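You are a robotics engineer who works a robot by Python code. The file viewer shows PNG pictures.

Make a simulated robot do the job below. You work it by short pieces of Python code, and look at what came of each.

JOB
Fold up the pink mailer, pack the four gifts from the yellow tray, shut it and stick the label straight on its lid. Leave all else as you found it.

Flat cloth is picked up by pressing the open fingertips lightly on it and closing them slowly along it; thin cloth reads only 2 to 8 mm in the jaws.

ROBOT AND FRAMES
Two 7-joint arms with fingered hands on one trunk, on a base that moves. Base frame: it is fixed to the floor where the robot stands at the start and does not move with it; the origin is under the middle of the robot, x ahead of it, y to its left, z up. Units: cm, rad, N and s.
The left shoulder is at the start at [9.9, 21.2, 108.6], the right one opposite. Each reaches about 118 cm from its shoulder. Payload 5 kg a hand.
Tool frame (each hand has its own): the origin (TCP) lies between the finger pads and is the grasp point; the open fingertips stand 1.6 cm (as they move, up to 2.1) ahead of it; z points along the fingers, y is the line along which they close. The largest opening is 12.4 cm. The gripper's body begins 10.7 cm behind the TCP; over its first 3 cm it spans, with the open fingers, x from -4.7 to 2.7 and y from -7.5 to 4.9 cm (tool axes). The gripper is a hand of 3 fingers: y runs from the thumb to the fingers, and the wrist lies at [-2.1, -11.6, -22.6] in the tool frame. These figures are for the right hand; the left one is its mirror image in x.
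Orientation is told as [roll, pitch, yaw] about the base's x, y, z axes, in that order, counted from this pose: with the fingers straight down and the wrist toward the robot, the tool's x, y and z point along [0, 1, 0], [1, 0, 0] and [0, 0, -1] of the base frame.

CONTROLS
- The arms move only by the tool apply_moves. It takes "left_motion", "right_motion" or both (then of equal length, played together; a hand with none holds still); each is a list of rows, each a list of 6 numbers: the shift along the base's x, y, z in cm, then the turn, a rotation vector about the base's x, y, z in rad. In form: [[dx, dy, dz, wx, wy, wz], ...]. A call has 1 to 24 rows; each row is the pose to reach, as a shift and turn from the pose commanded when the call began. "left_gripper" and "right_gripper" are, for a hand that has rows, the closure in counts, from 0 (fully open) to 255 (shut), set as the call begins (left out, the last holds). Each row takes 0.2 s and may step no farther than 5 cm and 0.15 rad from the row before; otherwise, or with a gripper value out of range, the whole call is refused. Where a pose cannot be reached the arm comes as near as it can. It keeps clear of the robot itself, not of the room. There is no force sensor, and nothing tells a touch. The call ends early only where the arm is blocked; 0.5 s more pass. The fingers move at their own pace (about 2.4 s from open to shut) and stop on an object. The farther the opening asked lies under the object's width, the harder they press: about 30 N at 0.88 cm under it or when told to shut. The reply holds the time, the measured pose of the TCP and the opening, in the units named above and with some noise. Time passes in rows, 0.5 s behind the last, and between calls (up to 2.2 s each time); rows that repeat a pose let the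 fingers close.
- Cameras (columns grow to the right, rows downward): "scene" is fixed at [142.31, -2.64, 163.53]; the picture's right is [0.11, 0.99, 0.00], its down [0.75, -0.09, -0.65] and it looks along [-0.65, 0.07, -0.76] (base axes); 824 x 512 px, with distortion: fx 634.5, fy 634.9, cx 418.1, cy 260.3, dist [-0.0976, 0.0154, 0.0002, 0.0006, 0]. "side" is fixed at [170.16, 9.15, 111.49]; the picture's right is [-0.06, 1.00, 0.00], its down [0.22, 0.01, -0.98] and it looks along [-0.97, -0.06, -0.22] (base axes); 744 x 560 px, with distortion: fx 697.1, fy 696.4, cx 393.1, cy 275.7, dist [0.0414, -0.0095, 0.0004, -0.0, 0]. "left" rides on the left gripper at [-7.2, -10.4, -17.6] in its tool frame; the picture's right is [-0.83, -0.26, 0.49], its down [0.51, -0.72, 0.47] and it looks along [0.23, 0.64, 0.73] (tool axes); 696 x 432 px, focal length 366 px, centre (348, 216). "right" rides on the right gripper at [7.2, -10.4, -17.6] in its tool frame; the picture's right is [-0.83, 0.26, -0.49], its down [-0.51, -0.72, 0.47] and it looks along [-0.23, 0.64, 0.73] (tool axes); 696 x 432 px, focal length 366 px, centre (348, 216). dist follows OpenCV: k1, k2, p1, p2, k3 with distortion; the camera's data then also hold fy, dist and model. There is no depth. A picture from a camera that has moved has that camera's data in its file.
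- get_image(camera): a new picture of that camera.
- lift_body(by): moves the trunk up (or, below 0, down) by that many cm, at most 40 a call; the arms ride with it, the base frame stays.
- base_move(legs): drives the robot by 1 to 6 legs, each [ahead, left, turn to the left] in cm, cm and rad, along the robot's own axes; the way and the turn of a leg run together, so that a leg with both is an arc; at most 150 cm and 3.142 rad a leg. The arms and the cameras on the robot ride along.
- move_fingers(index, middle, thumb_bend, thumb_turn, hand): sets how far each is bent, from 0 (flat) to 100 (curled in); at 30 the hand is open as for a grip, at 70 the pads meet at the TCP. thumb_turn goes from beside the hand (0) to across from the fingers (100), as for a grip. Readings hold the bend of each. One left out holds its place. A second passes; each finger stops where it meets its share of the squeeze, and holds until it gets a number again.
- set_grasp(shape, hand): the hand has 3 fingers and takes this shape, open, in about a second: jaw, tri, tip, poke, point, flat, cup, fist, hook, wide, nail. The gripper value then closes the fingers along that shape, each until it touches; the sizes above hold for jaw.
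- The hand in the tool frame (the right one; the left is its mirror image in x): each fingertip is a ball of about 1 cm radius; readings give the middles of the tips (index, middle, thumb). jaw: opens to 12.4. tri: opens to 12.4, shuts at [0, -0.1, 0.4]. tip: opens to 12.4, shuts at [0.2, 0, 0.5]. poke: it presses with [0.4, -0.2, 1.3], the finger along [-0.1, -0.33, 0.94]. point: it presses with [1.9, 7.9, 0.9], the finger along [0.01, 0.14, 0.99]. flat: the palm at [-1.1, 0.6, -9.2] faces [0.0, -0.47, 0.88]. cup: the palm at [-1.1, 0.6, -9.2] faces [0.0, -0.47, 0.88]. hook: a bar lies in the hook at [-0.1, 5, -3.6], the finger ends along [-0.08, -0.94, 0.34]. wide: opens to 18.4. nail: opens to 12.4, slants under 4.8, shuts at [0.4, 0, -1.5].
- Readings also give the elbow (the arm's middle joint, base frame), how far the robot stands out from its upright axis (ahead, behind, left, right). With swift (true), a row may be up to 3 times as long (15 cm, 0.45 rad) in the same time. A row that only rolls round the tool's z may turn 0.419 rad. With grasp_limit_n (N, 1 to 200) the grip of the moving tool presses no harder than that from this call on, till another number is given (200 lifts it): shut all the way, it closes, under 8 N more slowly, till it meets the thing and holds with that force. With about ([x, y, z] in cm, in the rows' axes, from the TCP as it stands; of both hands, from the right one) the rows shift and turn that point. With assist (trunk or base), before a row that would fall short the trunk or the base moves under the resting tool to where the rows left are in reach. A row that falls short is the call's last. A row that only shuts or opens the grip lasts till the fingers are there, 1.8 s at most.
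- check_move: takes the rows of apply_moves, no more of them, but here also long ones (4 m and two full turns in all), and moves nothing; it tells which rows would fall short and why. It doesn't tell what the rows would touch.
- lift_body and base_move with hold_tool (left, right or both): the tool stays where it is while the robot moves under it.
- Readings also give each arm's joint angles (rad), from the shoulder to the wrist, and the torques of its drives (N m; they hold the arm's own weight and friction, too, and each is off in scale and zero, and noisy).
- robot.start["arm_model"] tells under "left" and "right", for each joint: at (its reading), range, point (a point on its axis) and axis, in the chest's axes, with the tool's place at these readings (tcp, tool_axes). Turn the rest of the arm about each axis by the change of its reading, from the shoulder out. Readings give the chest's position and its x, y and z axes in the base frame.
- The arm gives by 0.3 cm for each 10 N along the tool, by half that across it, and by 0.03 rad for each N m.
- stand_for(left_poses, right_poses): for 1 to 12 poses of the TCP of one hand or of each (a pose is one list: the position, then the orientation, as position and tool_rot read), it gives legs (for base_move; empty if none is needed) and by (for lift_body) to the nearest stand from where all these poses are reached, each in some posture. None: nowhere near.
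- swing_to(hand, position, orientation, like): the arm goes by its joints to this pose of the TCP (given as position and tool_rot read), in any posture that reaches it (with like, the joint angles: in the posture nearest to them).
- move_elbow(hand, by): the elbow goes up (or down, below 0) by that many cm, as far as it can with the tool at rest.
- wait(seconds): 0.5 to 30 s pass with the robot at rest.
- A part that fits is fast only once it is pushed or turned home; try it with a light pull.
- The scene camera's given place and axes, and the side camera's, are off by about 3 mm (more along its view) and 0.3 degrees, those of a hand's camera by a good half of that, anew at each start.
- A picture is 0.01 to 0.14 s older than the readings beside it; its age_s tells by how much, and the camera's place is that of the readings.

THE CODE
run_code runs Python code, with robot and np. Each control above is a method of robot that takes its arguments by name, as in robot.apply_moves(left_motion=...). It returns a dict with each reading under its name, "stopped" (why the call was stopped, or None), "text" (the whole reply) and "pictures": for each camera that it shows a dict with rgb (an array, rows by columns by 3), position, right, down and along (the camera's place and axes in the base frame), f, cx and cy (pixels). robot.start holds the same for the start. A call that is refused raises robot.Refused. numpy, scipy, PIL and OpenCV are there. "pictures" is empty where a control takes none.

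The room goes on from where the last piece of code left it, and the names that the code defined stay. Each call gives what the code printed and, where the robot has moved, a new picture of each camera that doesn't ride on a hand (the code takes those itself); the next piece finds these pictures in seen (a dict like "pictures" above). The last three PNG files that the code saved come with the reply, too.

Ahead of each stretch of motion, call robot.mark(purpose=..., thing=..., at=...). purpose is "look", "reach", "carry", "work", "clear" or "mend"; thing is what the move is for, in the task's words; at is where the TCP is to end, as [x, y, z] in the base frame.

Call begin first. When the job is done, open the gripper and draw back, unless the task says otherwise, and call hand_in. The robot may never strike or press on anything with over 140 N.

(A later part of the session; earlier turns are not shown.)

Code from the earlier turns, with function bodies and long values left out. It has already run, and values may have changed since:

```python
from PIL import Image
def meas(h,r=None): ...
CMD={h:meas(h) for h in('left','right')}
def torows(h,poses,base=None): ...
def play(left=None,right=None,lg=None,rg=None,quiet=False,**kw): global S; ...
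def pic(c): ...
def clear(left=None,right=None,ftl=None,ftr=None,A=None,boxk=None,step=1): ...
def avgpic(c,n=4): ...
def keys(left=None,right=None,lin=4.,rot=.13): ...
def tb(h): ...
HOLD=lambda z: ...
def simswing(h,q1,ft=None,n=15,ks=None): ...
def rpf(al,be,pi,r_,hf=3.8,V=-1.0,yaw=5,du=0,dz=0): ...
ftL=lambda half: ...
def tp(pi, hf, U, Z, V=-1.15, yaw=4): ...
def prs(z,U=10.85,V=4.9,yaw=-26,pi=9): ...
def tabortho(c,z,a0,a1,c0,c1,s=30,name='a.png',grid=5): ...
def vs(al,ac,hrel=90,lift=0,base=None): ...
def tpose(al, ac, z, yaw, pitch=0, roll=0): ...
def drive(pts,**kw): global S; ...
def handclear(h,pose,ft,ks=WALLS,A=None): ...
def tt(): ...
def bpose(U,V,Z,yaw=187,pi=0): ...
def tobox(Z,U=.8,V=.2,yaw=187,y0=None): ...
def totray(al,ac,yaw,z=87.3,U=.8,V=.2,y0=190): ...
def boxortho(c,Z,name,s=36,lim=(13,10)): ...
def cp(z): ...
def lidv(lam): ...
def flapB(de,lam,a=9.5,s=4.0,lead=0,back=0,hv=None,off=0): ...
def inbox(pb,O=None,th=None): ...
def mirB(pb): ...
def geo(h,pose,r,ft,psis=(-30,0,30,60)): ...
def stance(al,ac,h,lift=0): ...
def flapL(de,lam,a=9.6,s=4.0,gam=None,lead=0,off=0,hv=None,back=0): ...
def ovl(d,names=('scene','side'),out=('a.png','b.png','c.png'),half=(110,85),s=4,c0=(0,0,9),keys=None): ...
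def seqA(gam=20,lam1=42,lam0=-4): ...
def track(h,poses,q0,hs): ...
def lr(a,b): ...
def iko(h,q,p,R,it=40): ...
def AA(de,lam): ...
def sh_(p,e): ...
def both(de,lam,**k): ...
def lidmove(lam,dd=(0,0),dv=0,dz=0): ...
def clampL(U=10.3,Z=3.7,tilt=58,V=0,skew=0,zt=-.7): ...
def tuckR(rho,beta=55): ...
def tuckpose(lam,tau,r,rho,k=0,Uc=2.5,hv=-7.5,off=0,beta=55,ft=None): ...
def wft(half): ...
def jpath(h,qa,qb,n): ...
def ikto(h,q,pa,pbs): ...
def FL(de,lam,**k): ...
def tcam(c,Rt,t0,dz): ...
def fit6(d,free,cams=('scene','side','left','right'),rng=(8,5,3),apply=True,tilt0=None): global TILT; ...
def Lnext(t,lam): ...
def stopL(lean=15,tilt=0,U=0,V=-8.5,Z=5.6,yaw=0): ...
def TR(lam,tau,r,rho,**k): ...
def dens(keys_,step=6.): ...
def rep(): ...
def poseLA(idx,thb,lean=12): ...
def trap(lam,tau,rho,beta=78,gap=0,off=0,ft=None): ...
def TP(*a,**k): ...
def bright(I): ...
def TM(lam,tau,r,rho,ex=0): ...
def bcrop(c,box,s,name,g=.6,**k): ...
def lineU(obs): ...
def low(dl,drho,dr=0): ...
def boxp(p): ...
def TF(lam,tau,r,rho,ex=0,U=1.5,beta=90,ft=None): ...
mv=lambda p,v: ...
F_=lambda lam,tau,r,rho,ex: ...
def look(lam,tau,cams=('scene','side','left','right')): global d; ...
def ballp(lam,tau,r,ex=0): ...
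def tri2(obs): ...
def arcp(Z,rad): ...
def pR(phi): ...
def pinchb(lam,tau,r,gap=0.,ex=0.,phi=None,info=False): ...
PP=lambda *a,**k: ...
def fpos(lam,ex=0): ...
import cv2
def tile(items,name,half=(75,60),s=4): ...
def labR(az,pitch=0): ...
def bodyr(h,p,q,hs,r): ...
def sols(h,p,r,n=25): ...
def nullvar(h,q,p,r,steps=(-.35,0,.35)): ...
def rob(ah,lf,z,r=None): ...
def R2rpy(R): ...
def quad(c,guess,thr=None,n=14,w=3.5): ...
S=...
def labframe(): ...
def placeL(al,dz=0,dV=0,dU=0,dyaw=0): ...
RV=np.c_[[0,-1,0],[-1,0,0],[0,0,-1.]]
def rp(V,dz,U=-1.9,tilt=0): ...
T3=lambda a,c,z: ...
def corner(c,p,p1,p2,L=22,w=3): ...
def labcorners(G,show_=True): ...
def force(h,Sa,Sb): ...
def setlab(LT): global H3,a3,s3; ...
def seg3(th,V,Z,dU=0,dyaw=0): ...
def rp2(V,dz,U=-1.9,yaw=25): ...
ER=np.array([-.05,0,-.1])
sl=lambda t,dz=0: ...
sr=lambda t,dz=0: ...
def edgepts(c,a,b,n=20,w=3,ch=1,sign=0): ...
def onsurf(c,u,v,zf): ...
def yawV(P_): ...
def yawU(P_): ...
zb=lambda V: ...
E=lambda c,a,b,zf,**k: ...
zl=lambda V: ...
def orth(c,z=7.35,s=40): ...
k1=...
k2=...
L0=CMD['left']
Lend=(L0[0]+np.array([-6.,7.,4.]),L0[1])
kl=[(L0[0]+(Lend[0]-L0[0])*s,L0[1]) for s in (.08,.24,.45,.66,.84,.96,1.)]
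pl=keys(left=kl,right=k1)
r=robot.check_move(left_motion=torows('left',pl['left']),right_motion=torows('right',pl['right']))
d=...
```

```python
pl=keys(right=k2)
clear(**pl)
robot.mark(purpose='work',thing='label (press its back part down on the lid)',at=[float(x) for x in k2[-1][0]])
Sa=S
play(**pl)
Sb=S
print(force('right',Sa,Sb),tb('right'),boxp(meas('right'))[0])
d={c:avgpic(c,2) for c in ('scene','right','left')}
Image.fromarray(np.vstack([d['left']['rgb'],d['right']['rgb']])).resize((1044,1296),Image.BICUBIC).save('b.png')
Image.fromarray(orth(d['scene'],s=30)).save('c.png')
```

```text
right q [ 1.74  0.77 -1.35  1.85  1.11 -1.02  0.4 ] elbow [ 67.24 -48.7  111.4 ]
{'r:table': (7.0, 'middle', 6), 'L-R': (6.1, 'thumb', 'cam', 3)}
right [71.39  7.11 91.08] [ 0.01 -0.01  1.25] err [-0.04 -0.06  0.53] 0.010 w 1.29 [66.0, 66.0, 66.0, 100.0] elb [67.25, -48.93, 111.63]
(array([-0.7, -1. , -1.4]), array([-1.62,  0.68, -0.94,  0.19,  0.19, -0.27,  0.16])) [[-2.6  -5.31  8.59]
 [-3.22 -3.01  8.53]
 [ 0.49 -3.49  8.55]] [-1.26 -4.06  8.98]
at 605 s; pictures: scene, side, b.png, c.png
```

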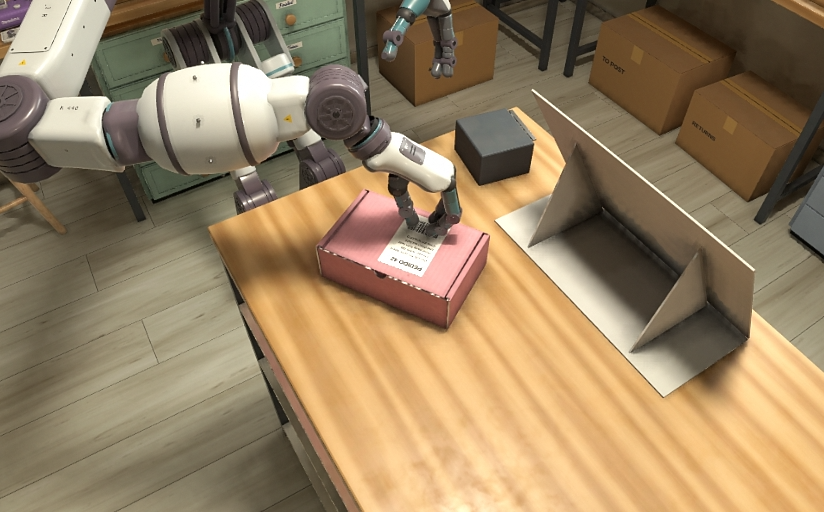

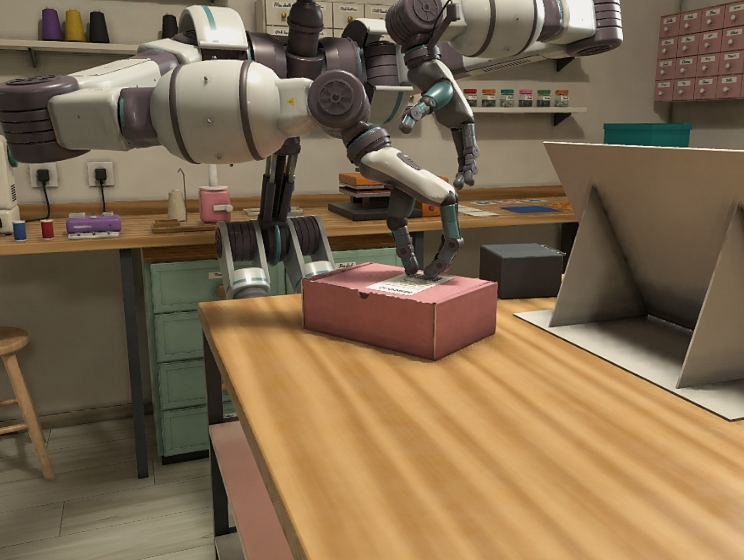

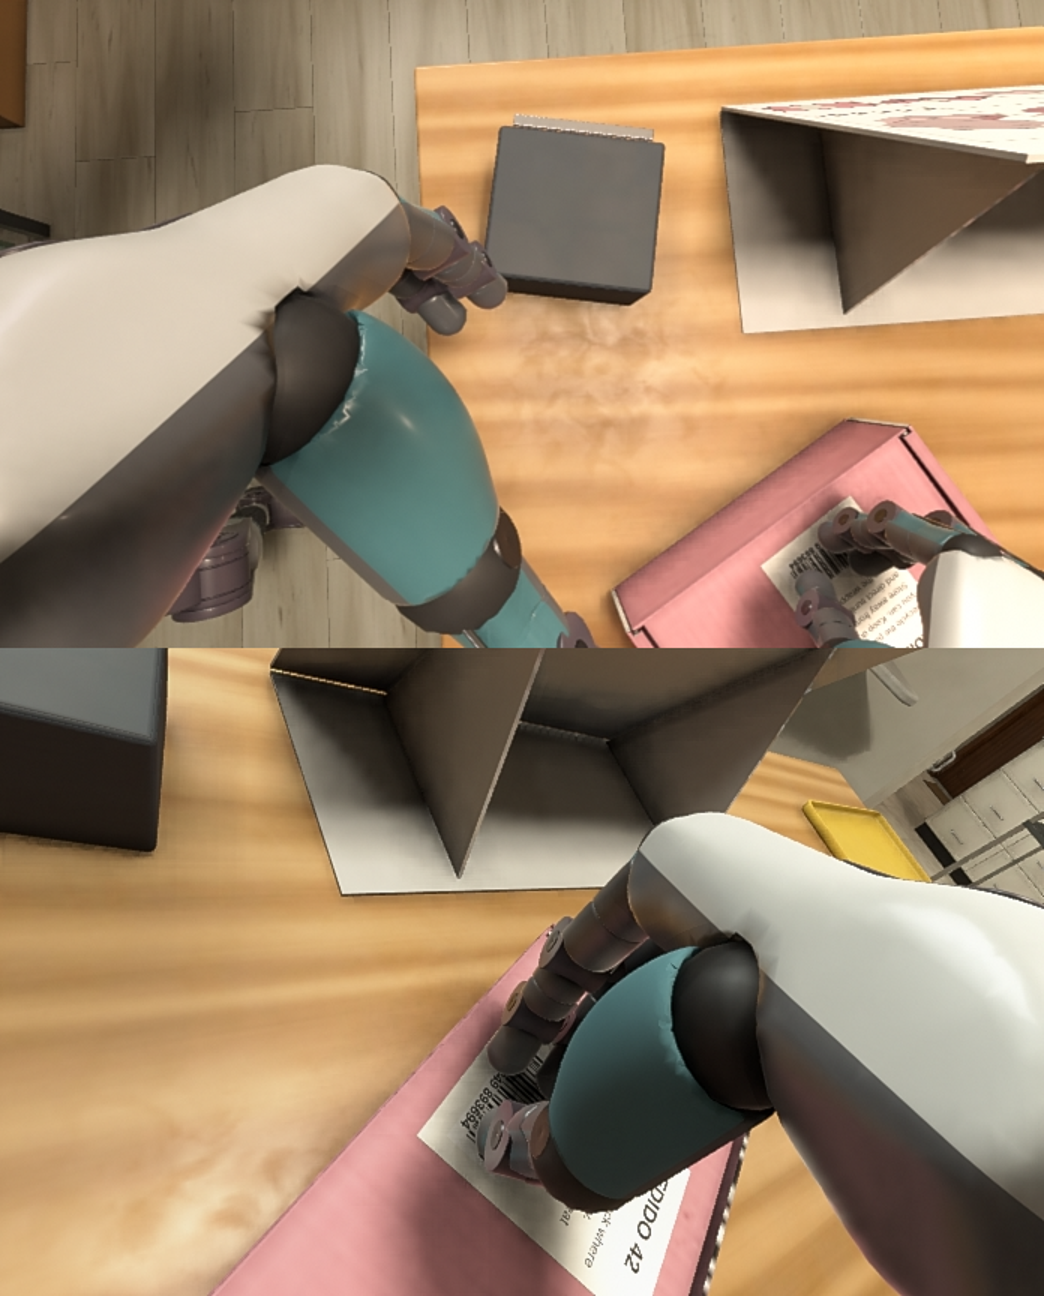

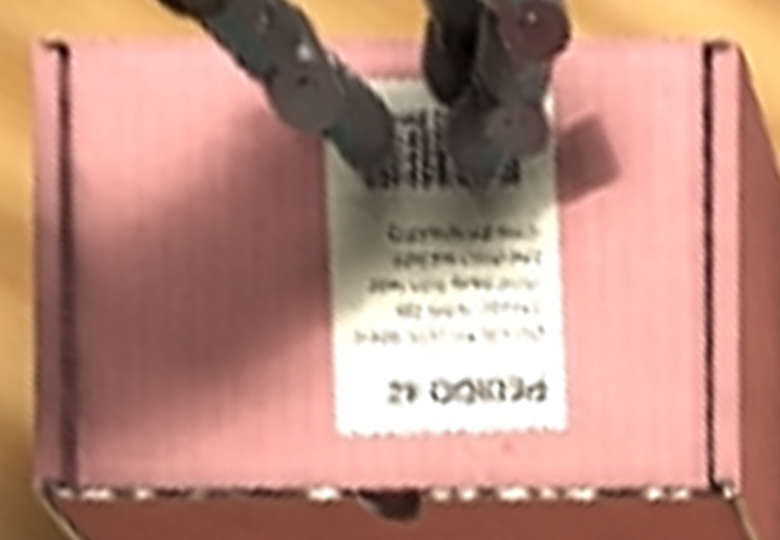

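```python
c0=CMD['right']
kA=[(c0[0]+np.array(v),c0[1]) for v in ([0,0,1.2],[0.,-.3,3.5],[-.3,-1.5,6.])]
Rend=(np.array([62.,-20.,106.]),c0[1])
kB=[(kA[-1][0]+(Rend[0]-kA[-1][0])*np.array([s,s,min(1,s*1.5)]),c0[1]) for s in (.06,.16,.28,.41,.54,.67,.79,.89,.96,1.)]
pl=keys(right=kA+kB)
clear(**pl,ftr=[[0.9,7.1,0.4],[-1.6,7.2,0.5],[0,-7.2,0.2]] if False else None)
r=robot.check_move(right_motion=torows('right',pl['right']));print(r['text'][:100])
if r['text'].startswith('every row'):
    robot.mark(purpose='clear',thing='label and mailer',at=[float(x) for x in Rend[0]])
    play(**keys(right=kA),quiet=True)
    d1={c:pic(c) for c in ('right',)}
    play(**keys(right=kB),rg=0)
    d={c:avgpic(c,4) for c in ('scene','side','right','left')}
    Image.fromarray(np.vstack([d1['right']['rgb'],d['right']['rgb']])).resize((1044,1296),Image.BICUBIC).save('b.png')
    Image.fromarray(np.vstack([orth(d['scene'],s=36),orth(d1['right'],s=36)])).save('c.png')
    bcrop(d['side'],(280,235,520,375),6,'a.png',g=.8)
```

```text
right q [ 1.84  1.42 -1.17  2.39  1.5  -1.1   0.3 ] elbow [ 54.58 -75.02 121.56]
{'L-R': (5.7, 'thumb', 'cam', 0)}
every row is in reach
right fingertips at the last pose, as now bent (base frame): [[61.6, -18.3, 10
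right [ 62.01 -20.05 105.88] [ 0.   -0.    1.25] err [ 0.01 -0.05 -0.12] 0.004 w 11.63 [31.0, 30.0, 34.0, 97.0] elb [54.5, -75.14, 121.37]
at 609 s; pictures: scene, side, b.png, c.png, a.png
```

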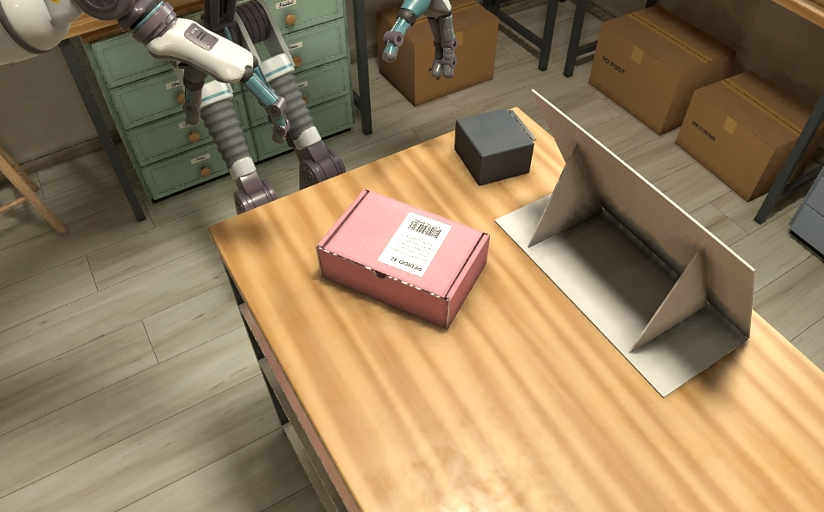

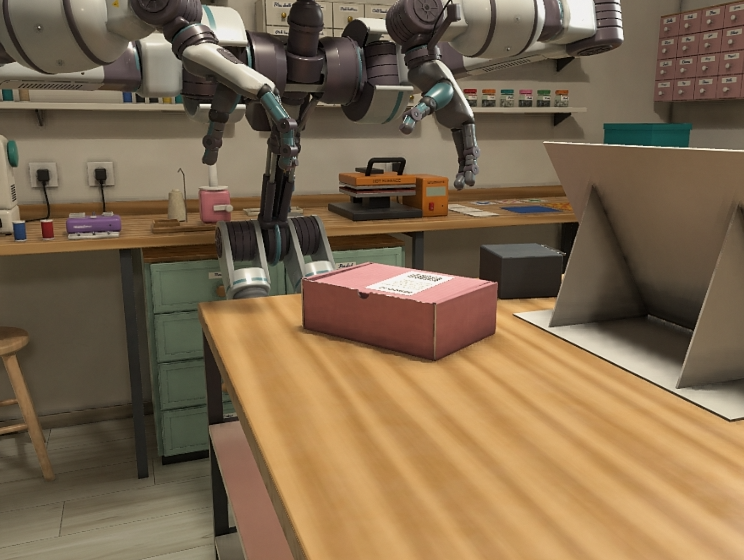

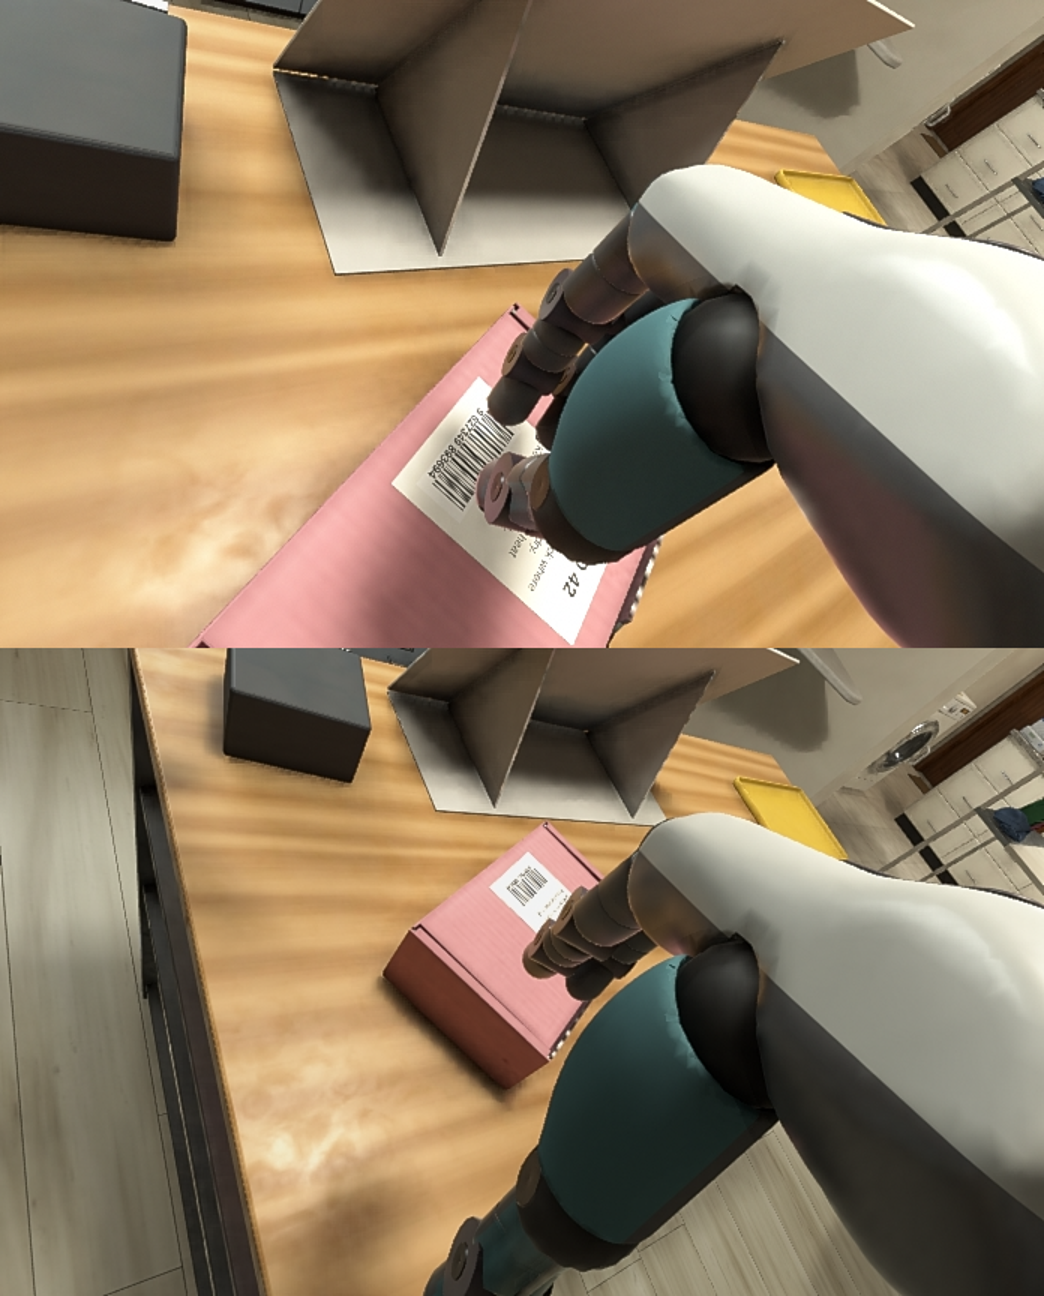

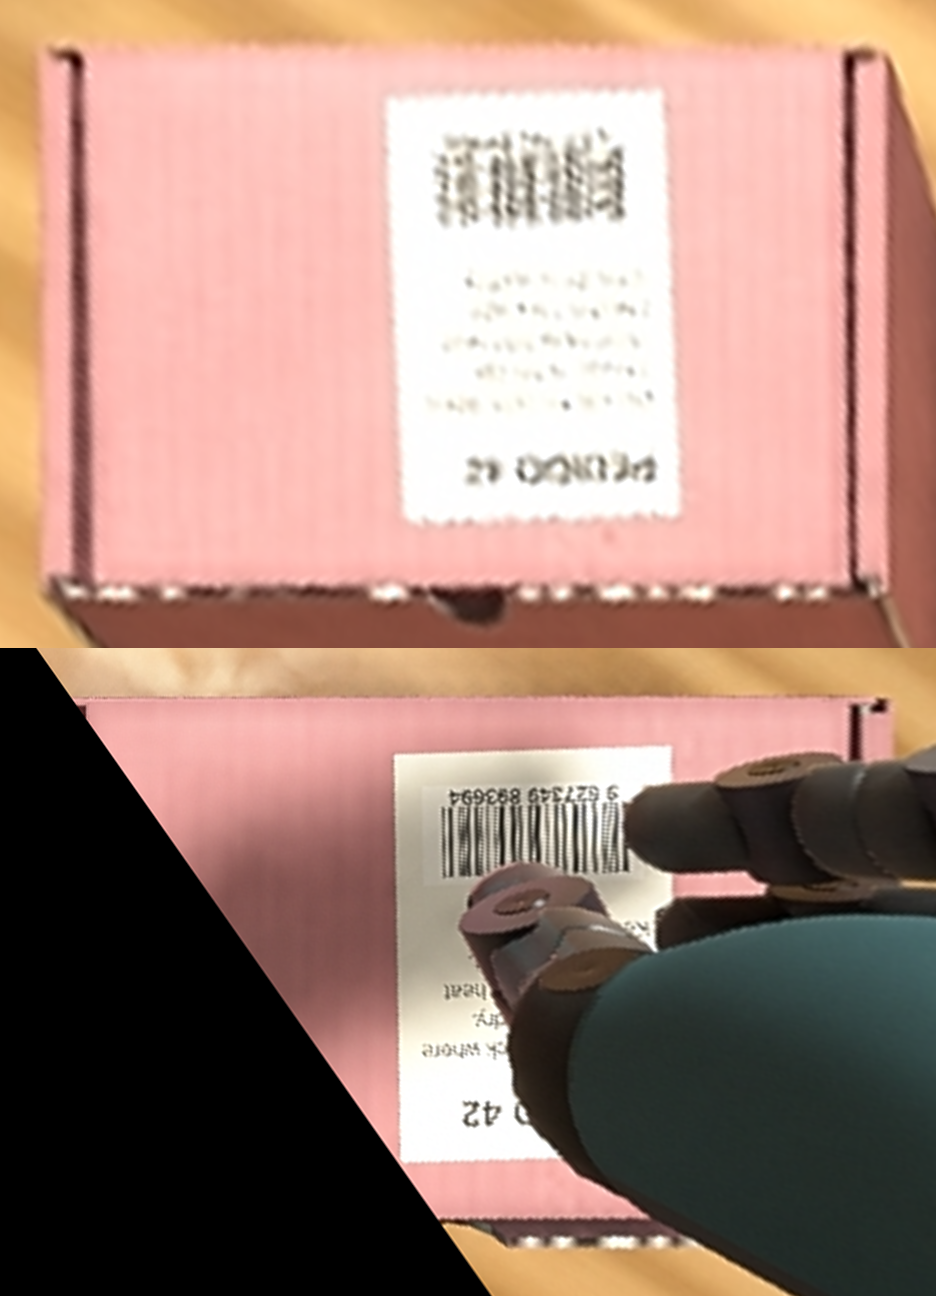

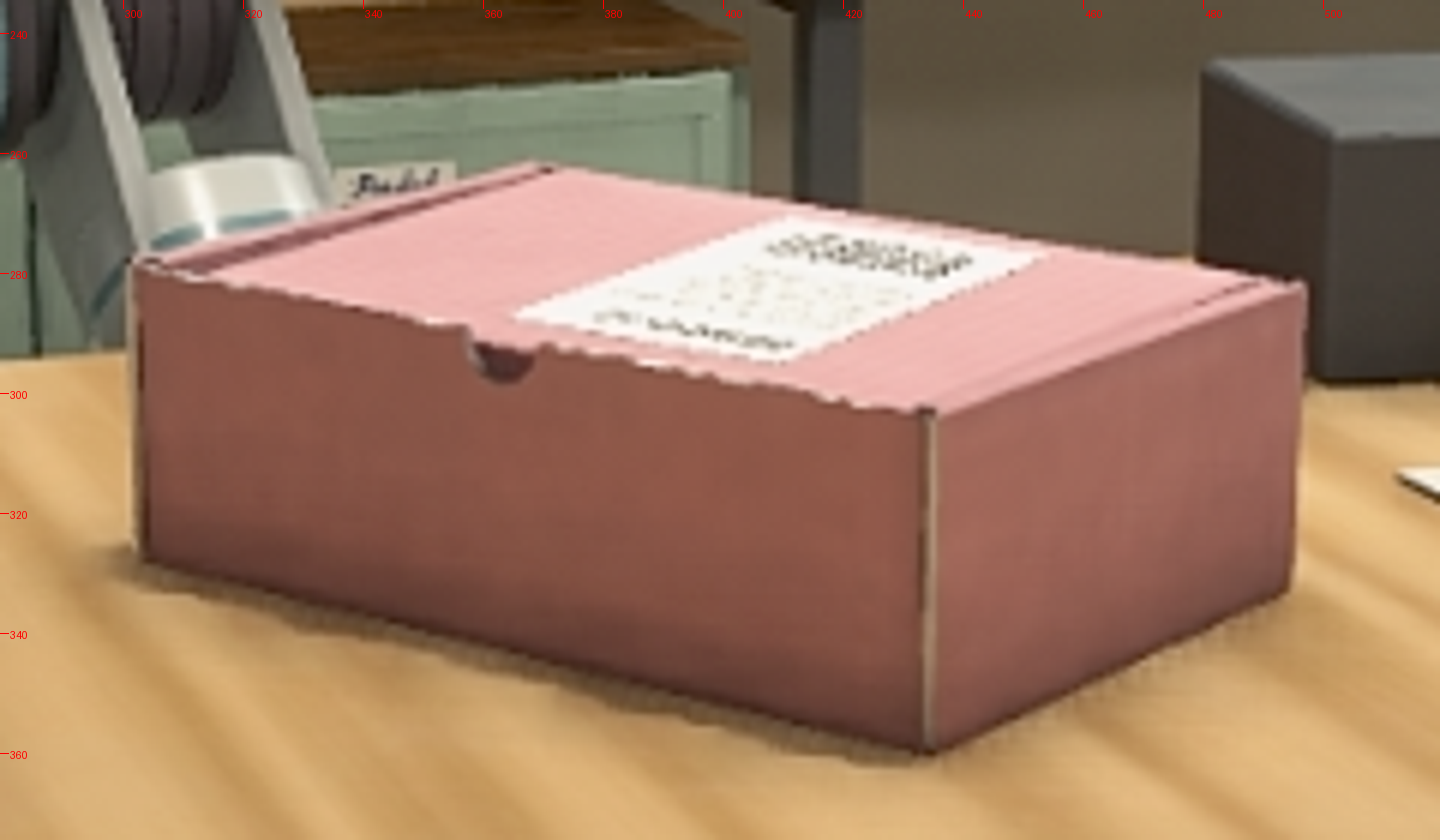

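```python
st=robot.start['pictures']
Image.fromarray(np.vstack([np.hstack([st['scene']['rgb'],d['scene']['rgb']]),np.pad(np.hstack([st['side']['rgb'],d['side']['rgb']]),((0,0),(0,160),(0,0)))])).save('a.png')
o=orth(d['scene'],s=36).astype(float)
m=((o[...,1]>225)&(o[...,2]>220)).astype('u1');m=cv2.morphologyEx(m,cv2.MORPH_CLOSE,np.ones((25,25),'u1'))
m[560:]=0
cs,_=cv2.findContours(m,cv2.RETR_EXTERNAL,cv2.CHAIN_APPROX_NONE);c=max(cs,key=cv2.contourArea);print(cv2.minAreaRect(c))
# box seams
g=o.mean(2)
for x0,x1 in((60,105),(835,870)):
    ys=np.arange(80,560);xs=np.array([x0+g[y,x0:x1].argmin() for y in ys]);print('seam deg',np.degrees(np.arctan(np.polyfit(ys,xs,1)[0])).round(2))
ys=np.arange(120,500)
for side in(0,-1):
    xs=np.array([np.where(m[y]>0)[0][side] for y in ys]);print('label edge deg',np.degrees(np.arctan(np.polyfit(ys,xs,1)[0])).round(2))
bcrop(d['right'],(440,40,620,180),7,'b.png',g=.8)
Image.fromarray(d['left']['rgb']).resize((1392,864),Image.BICUBIC).save('c.png')
print(S['left_gripper_width'],S['right_gripper_width'])
```

```text
((532.40869140625, 305.7306823730469), (431.421142578125, 279.84259033203125), 87.69623565673828)
seam deg 0.61
seam deg 0.42
label edge deg 2.58
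label edge deg 2.34
14.05 11.63
at 609 s; pictures: a.png, b.png, c.png
```

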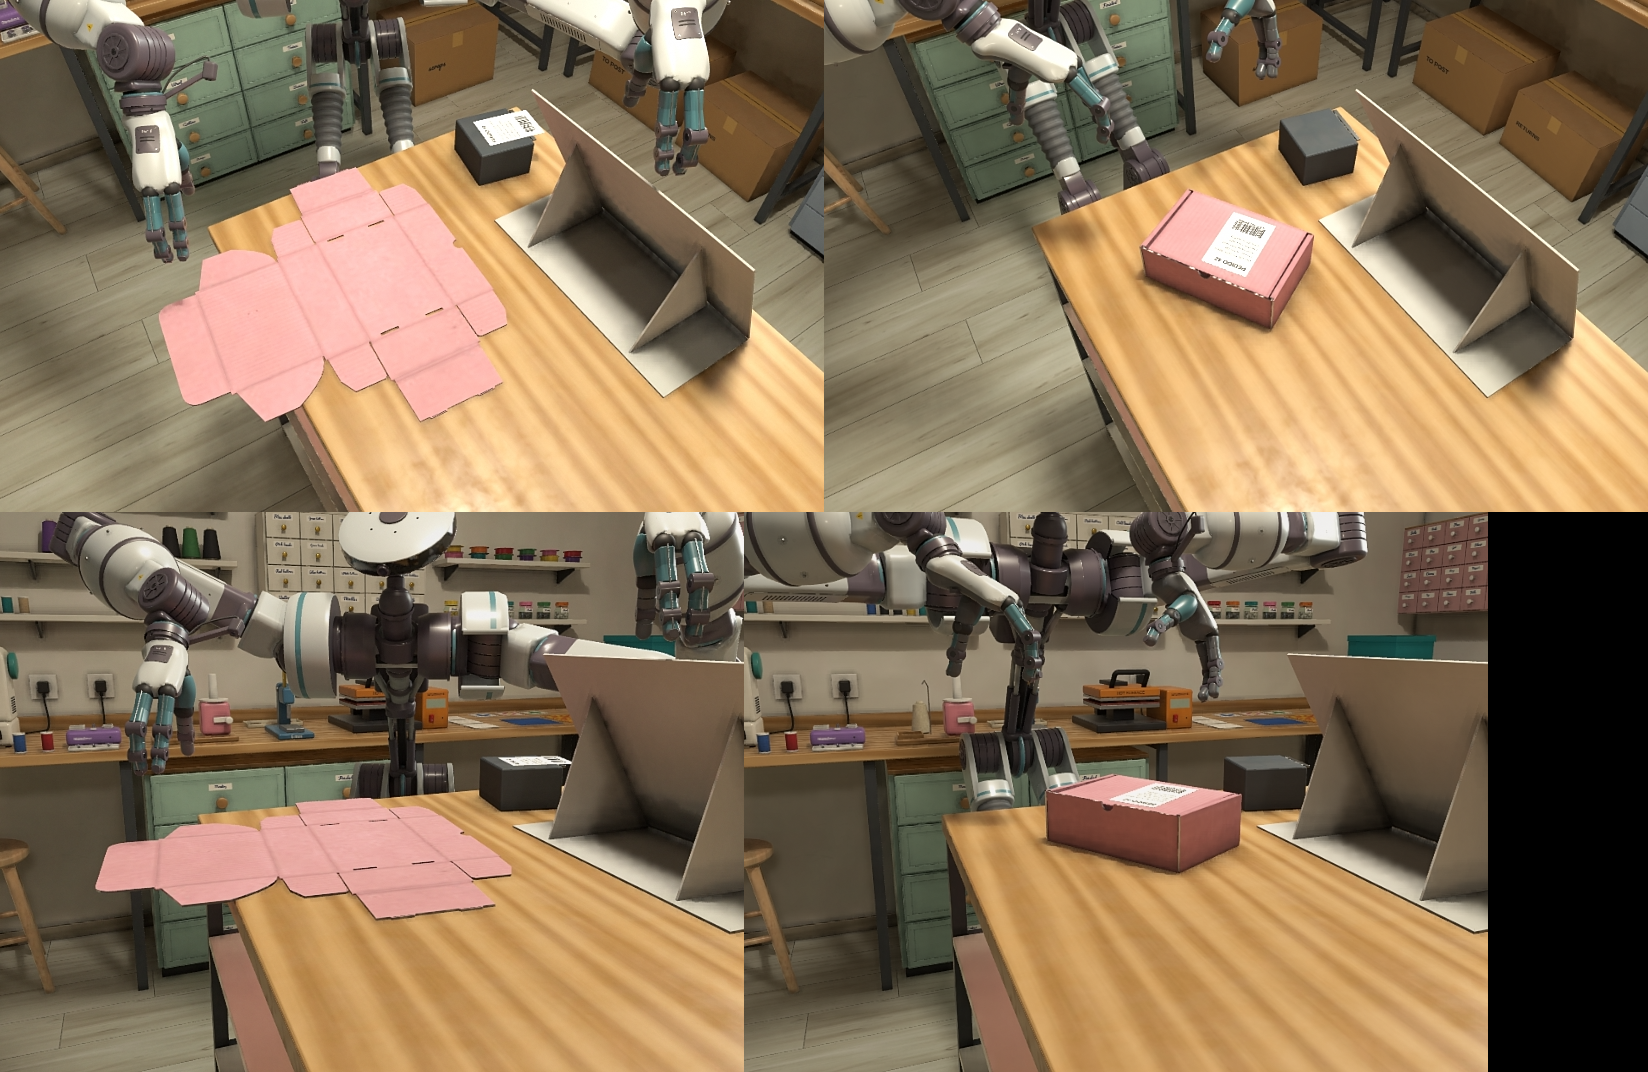

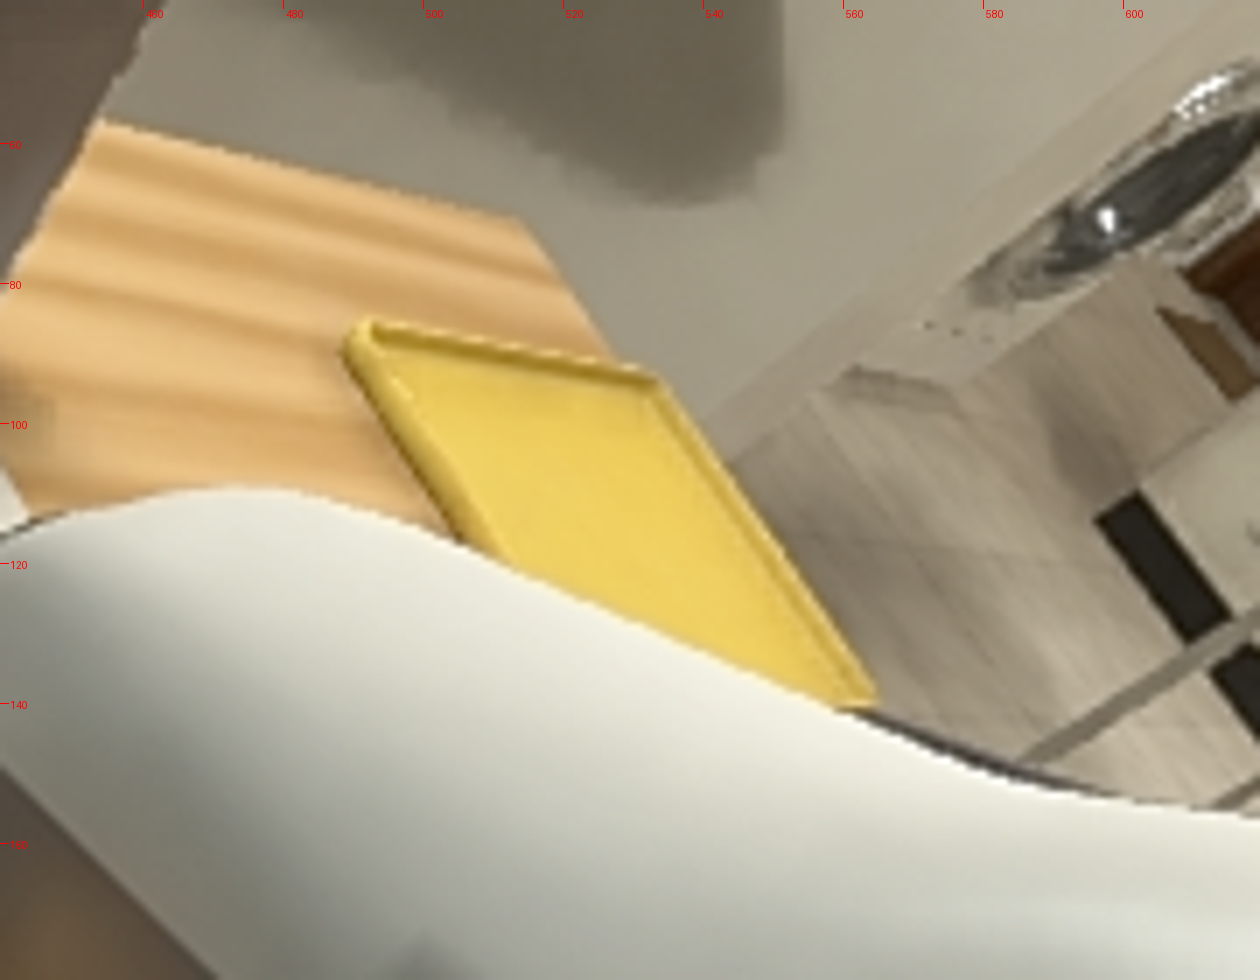

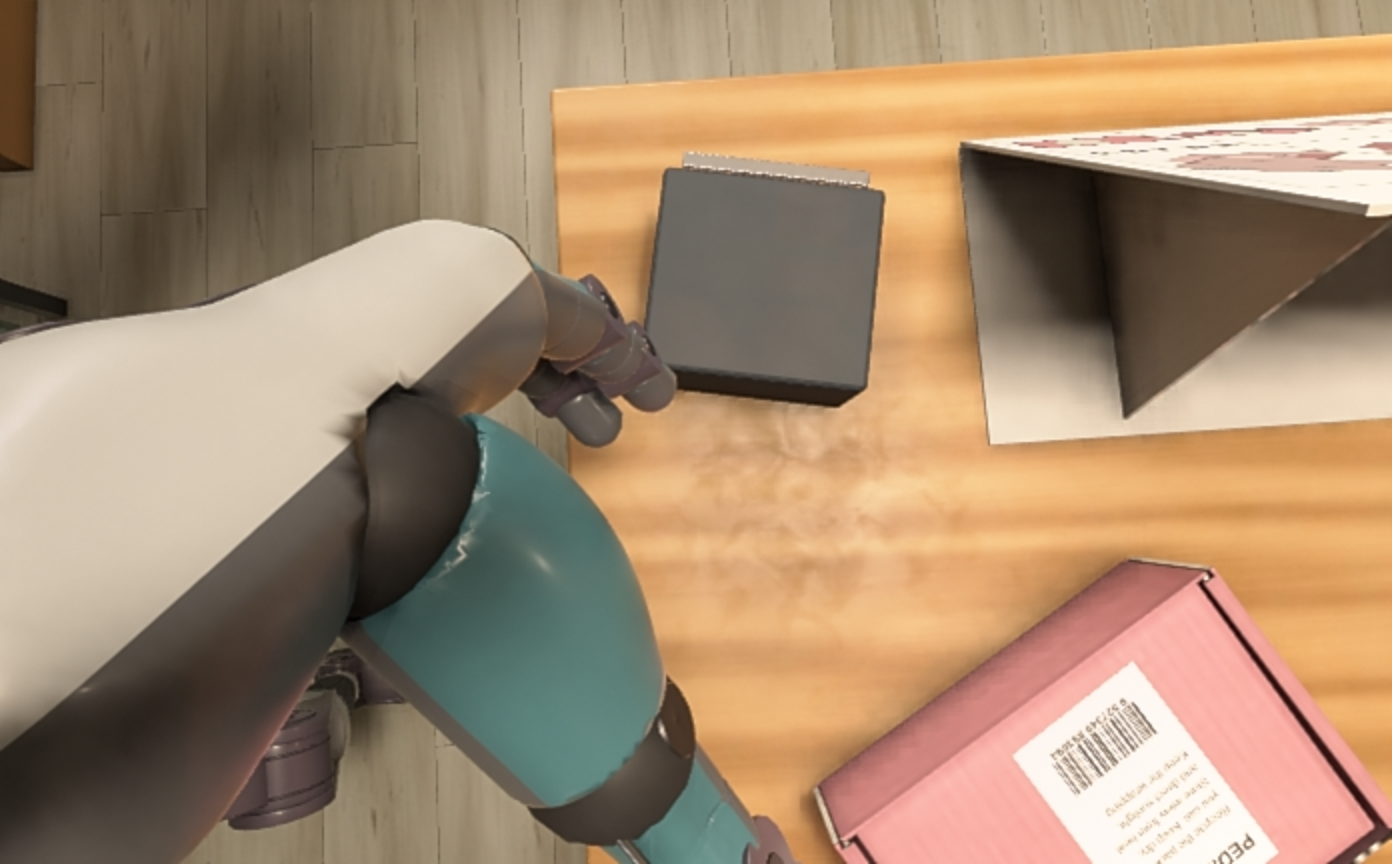

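Request:
hand_in()

```text
Handed in.
```

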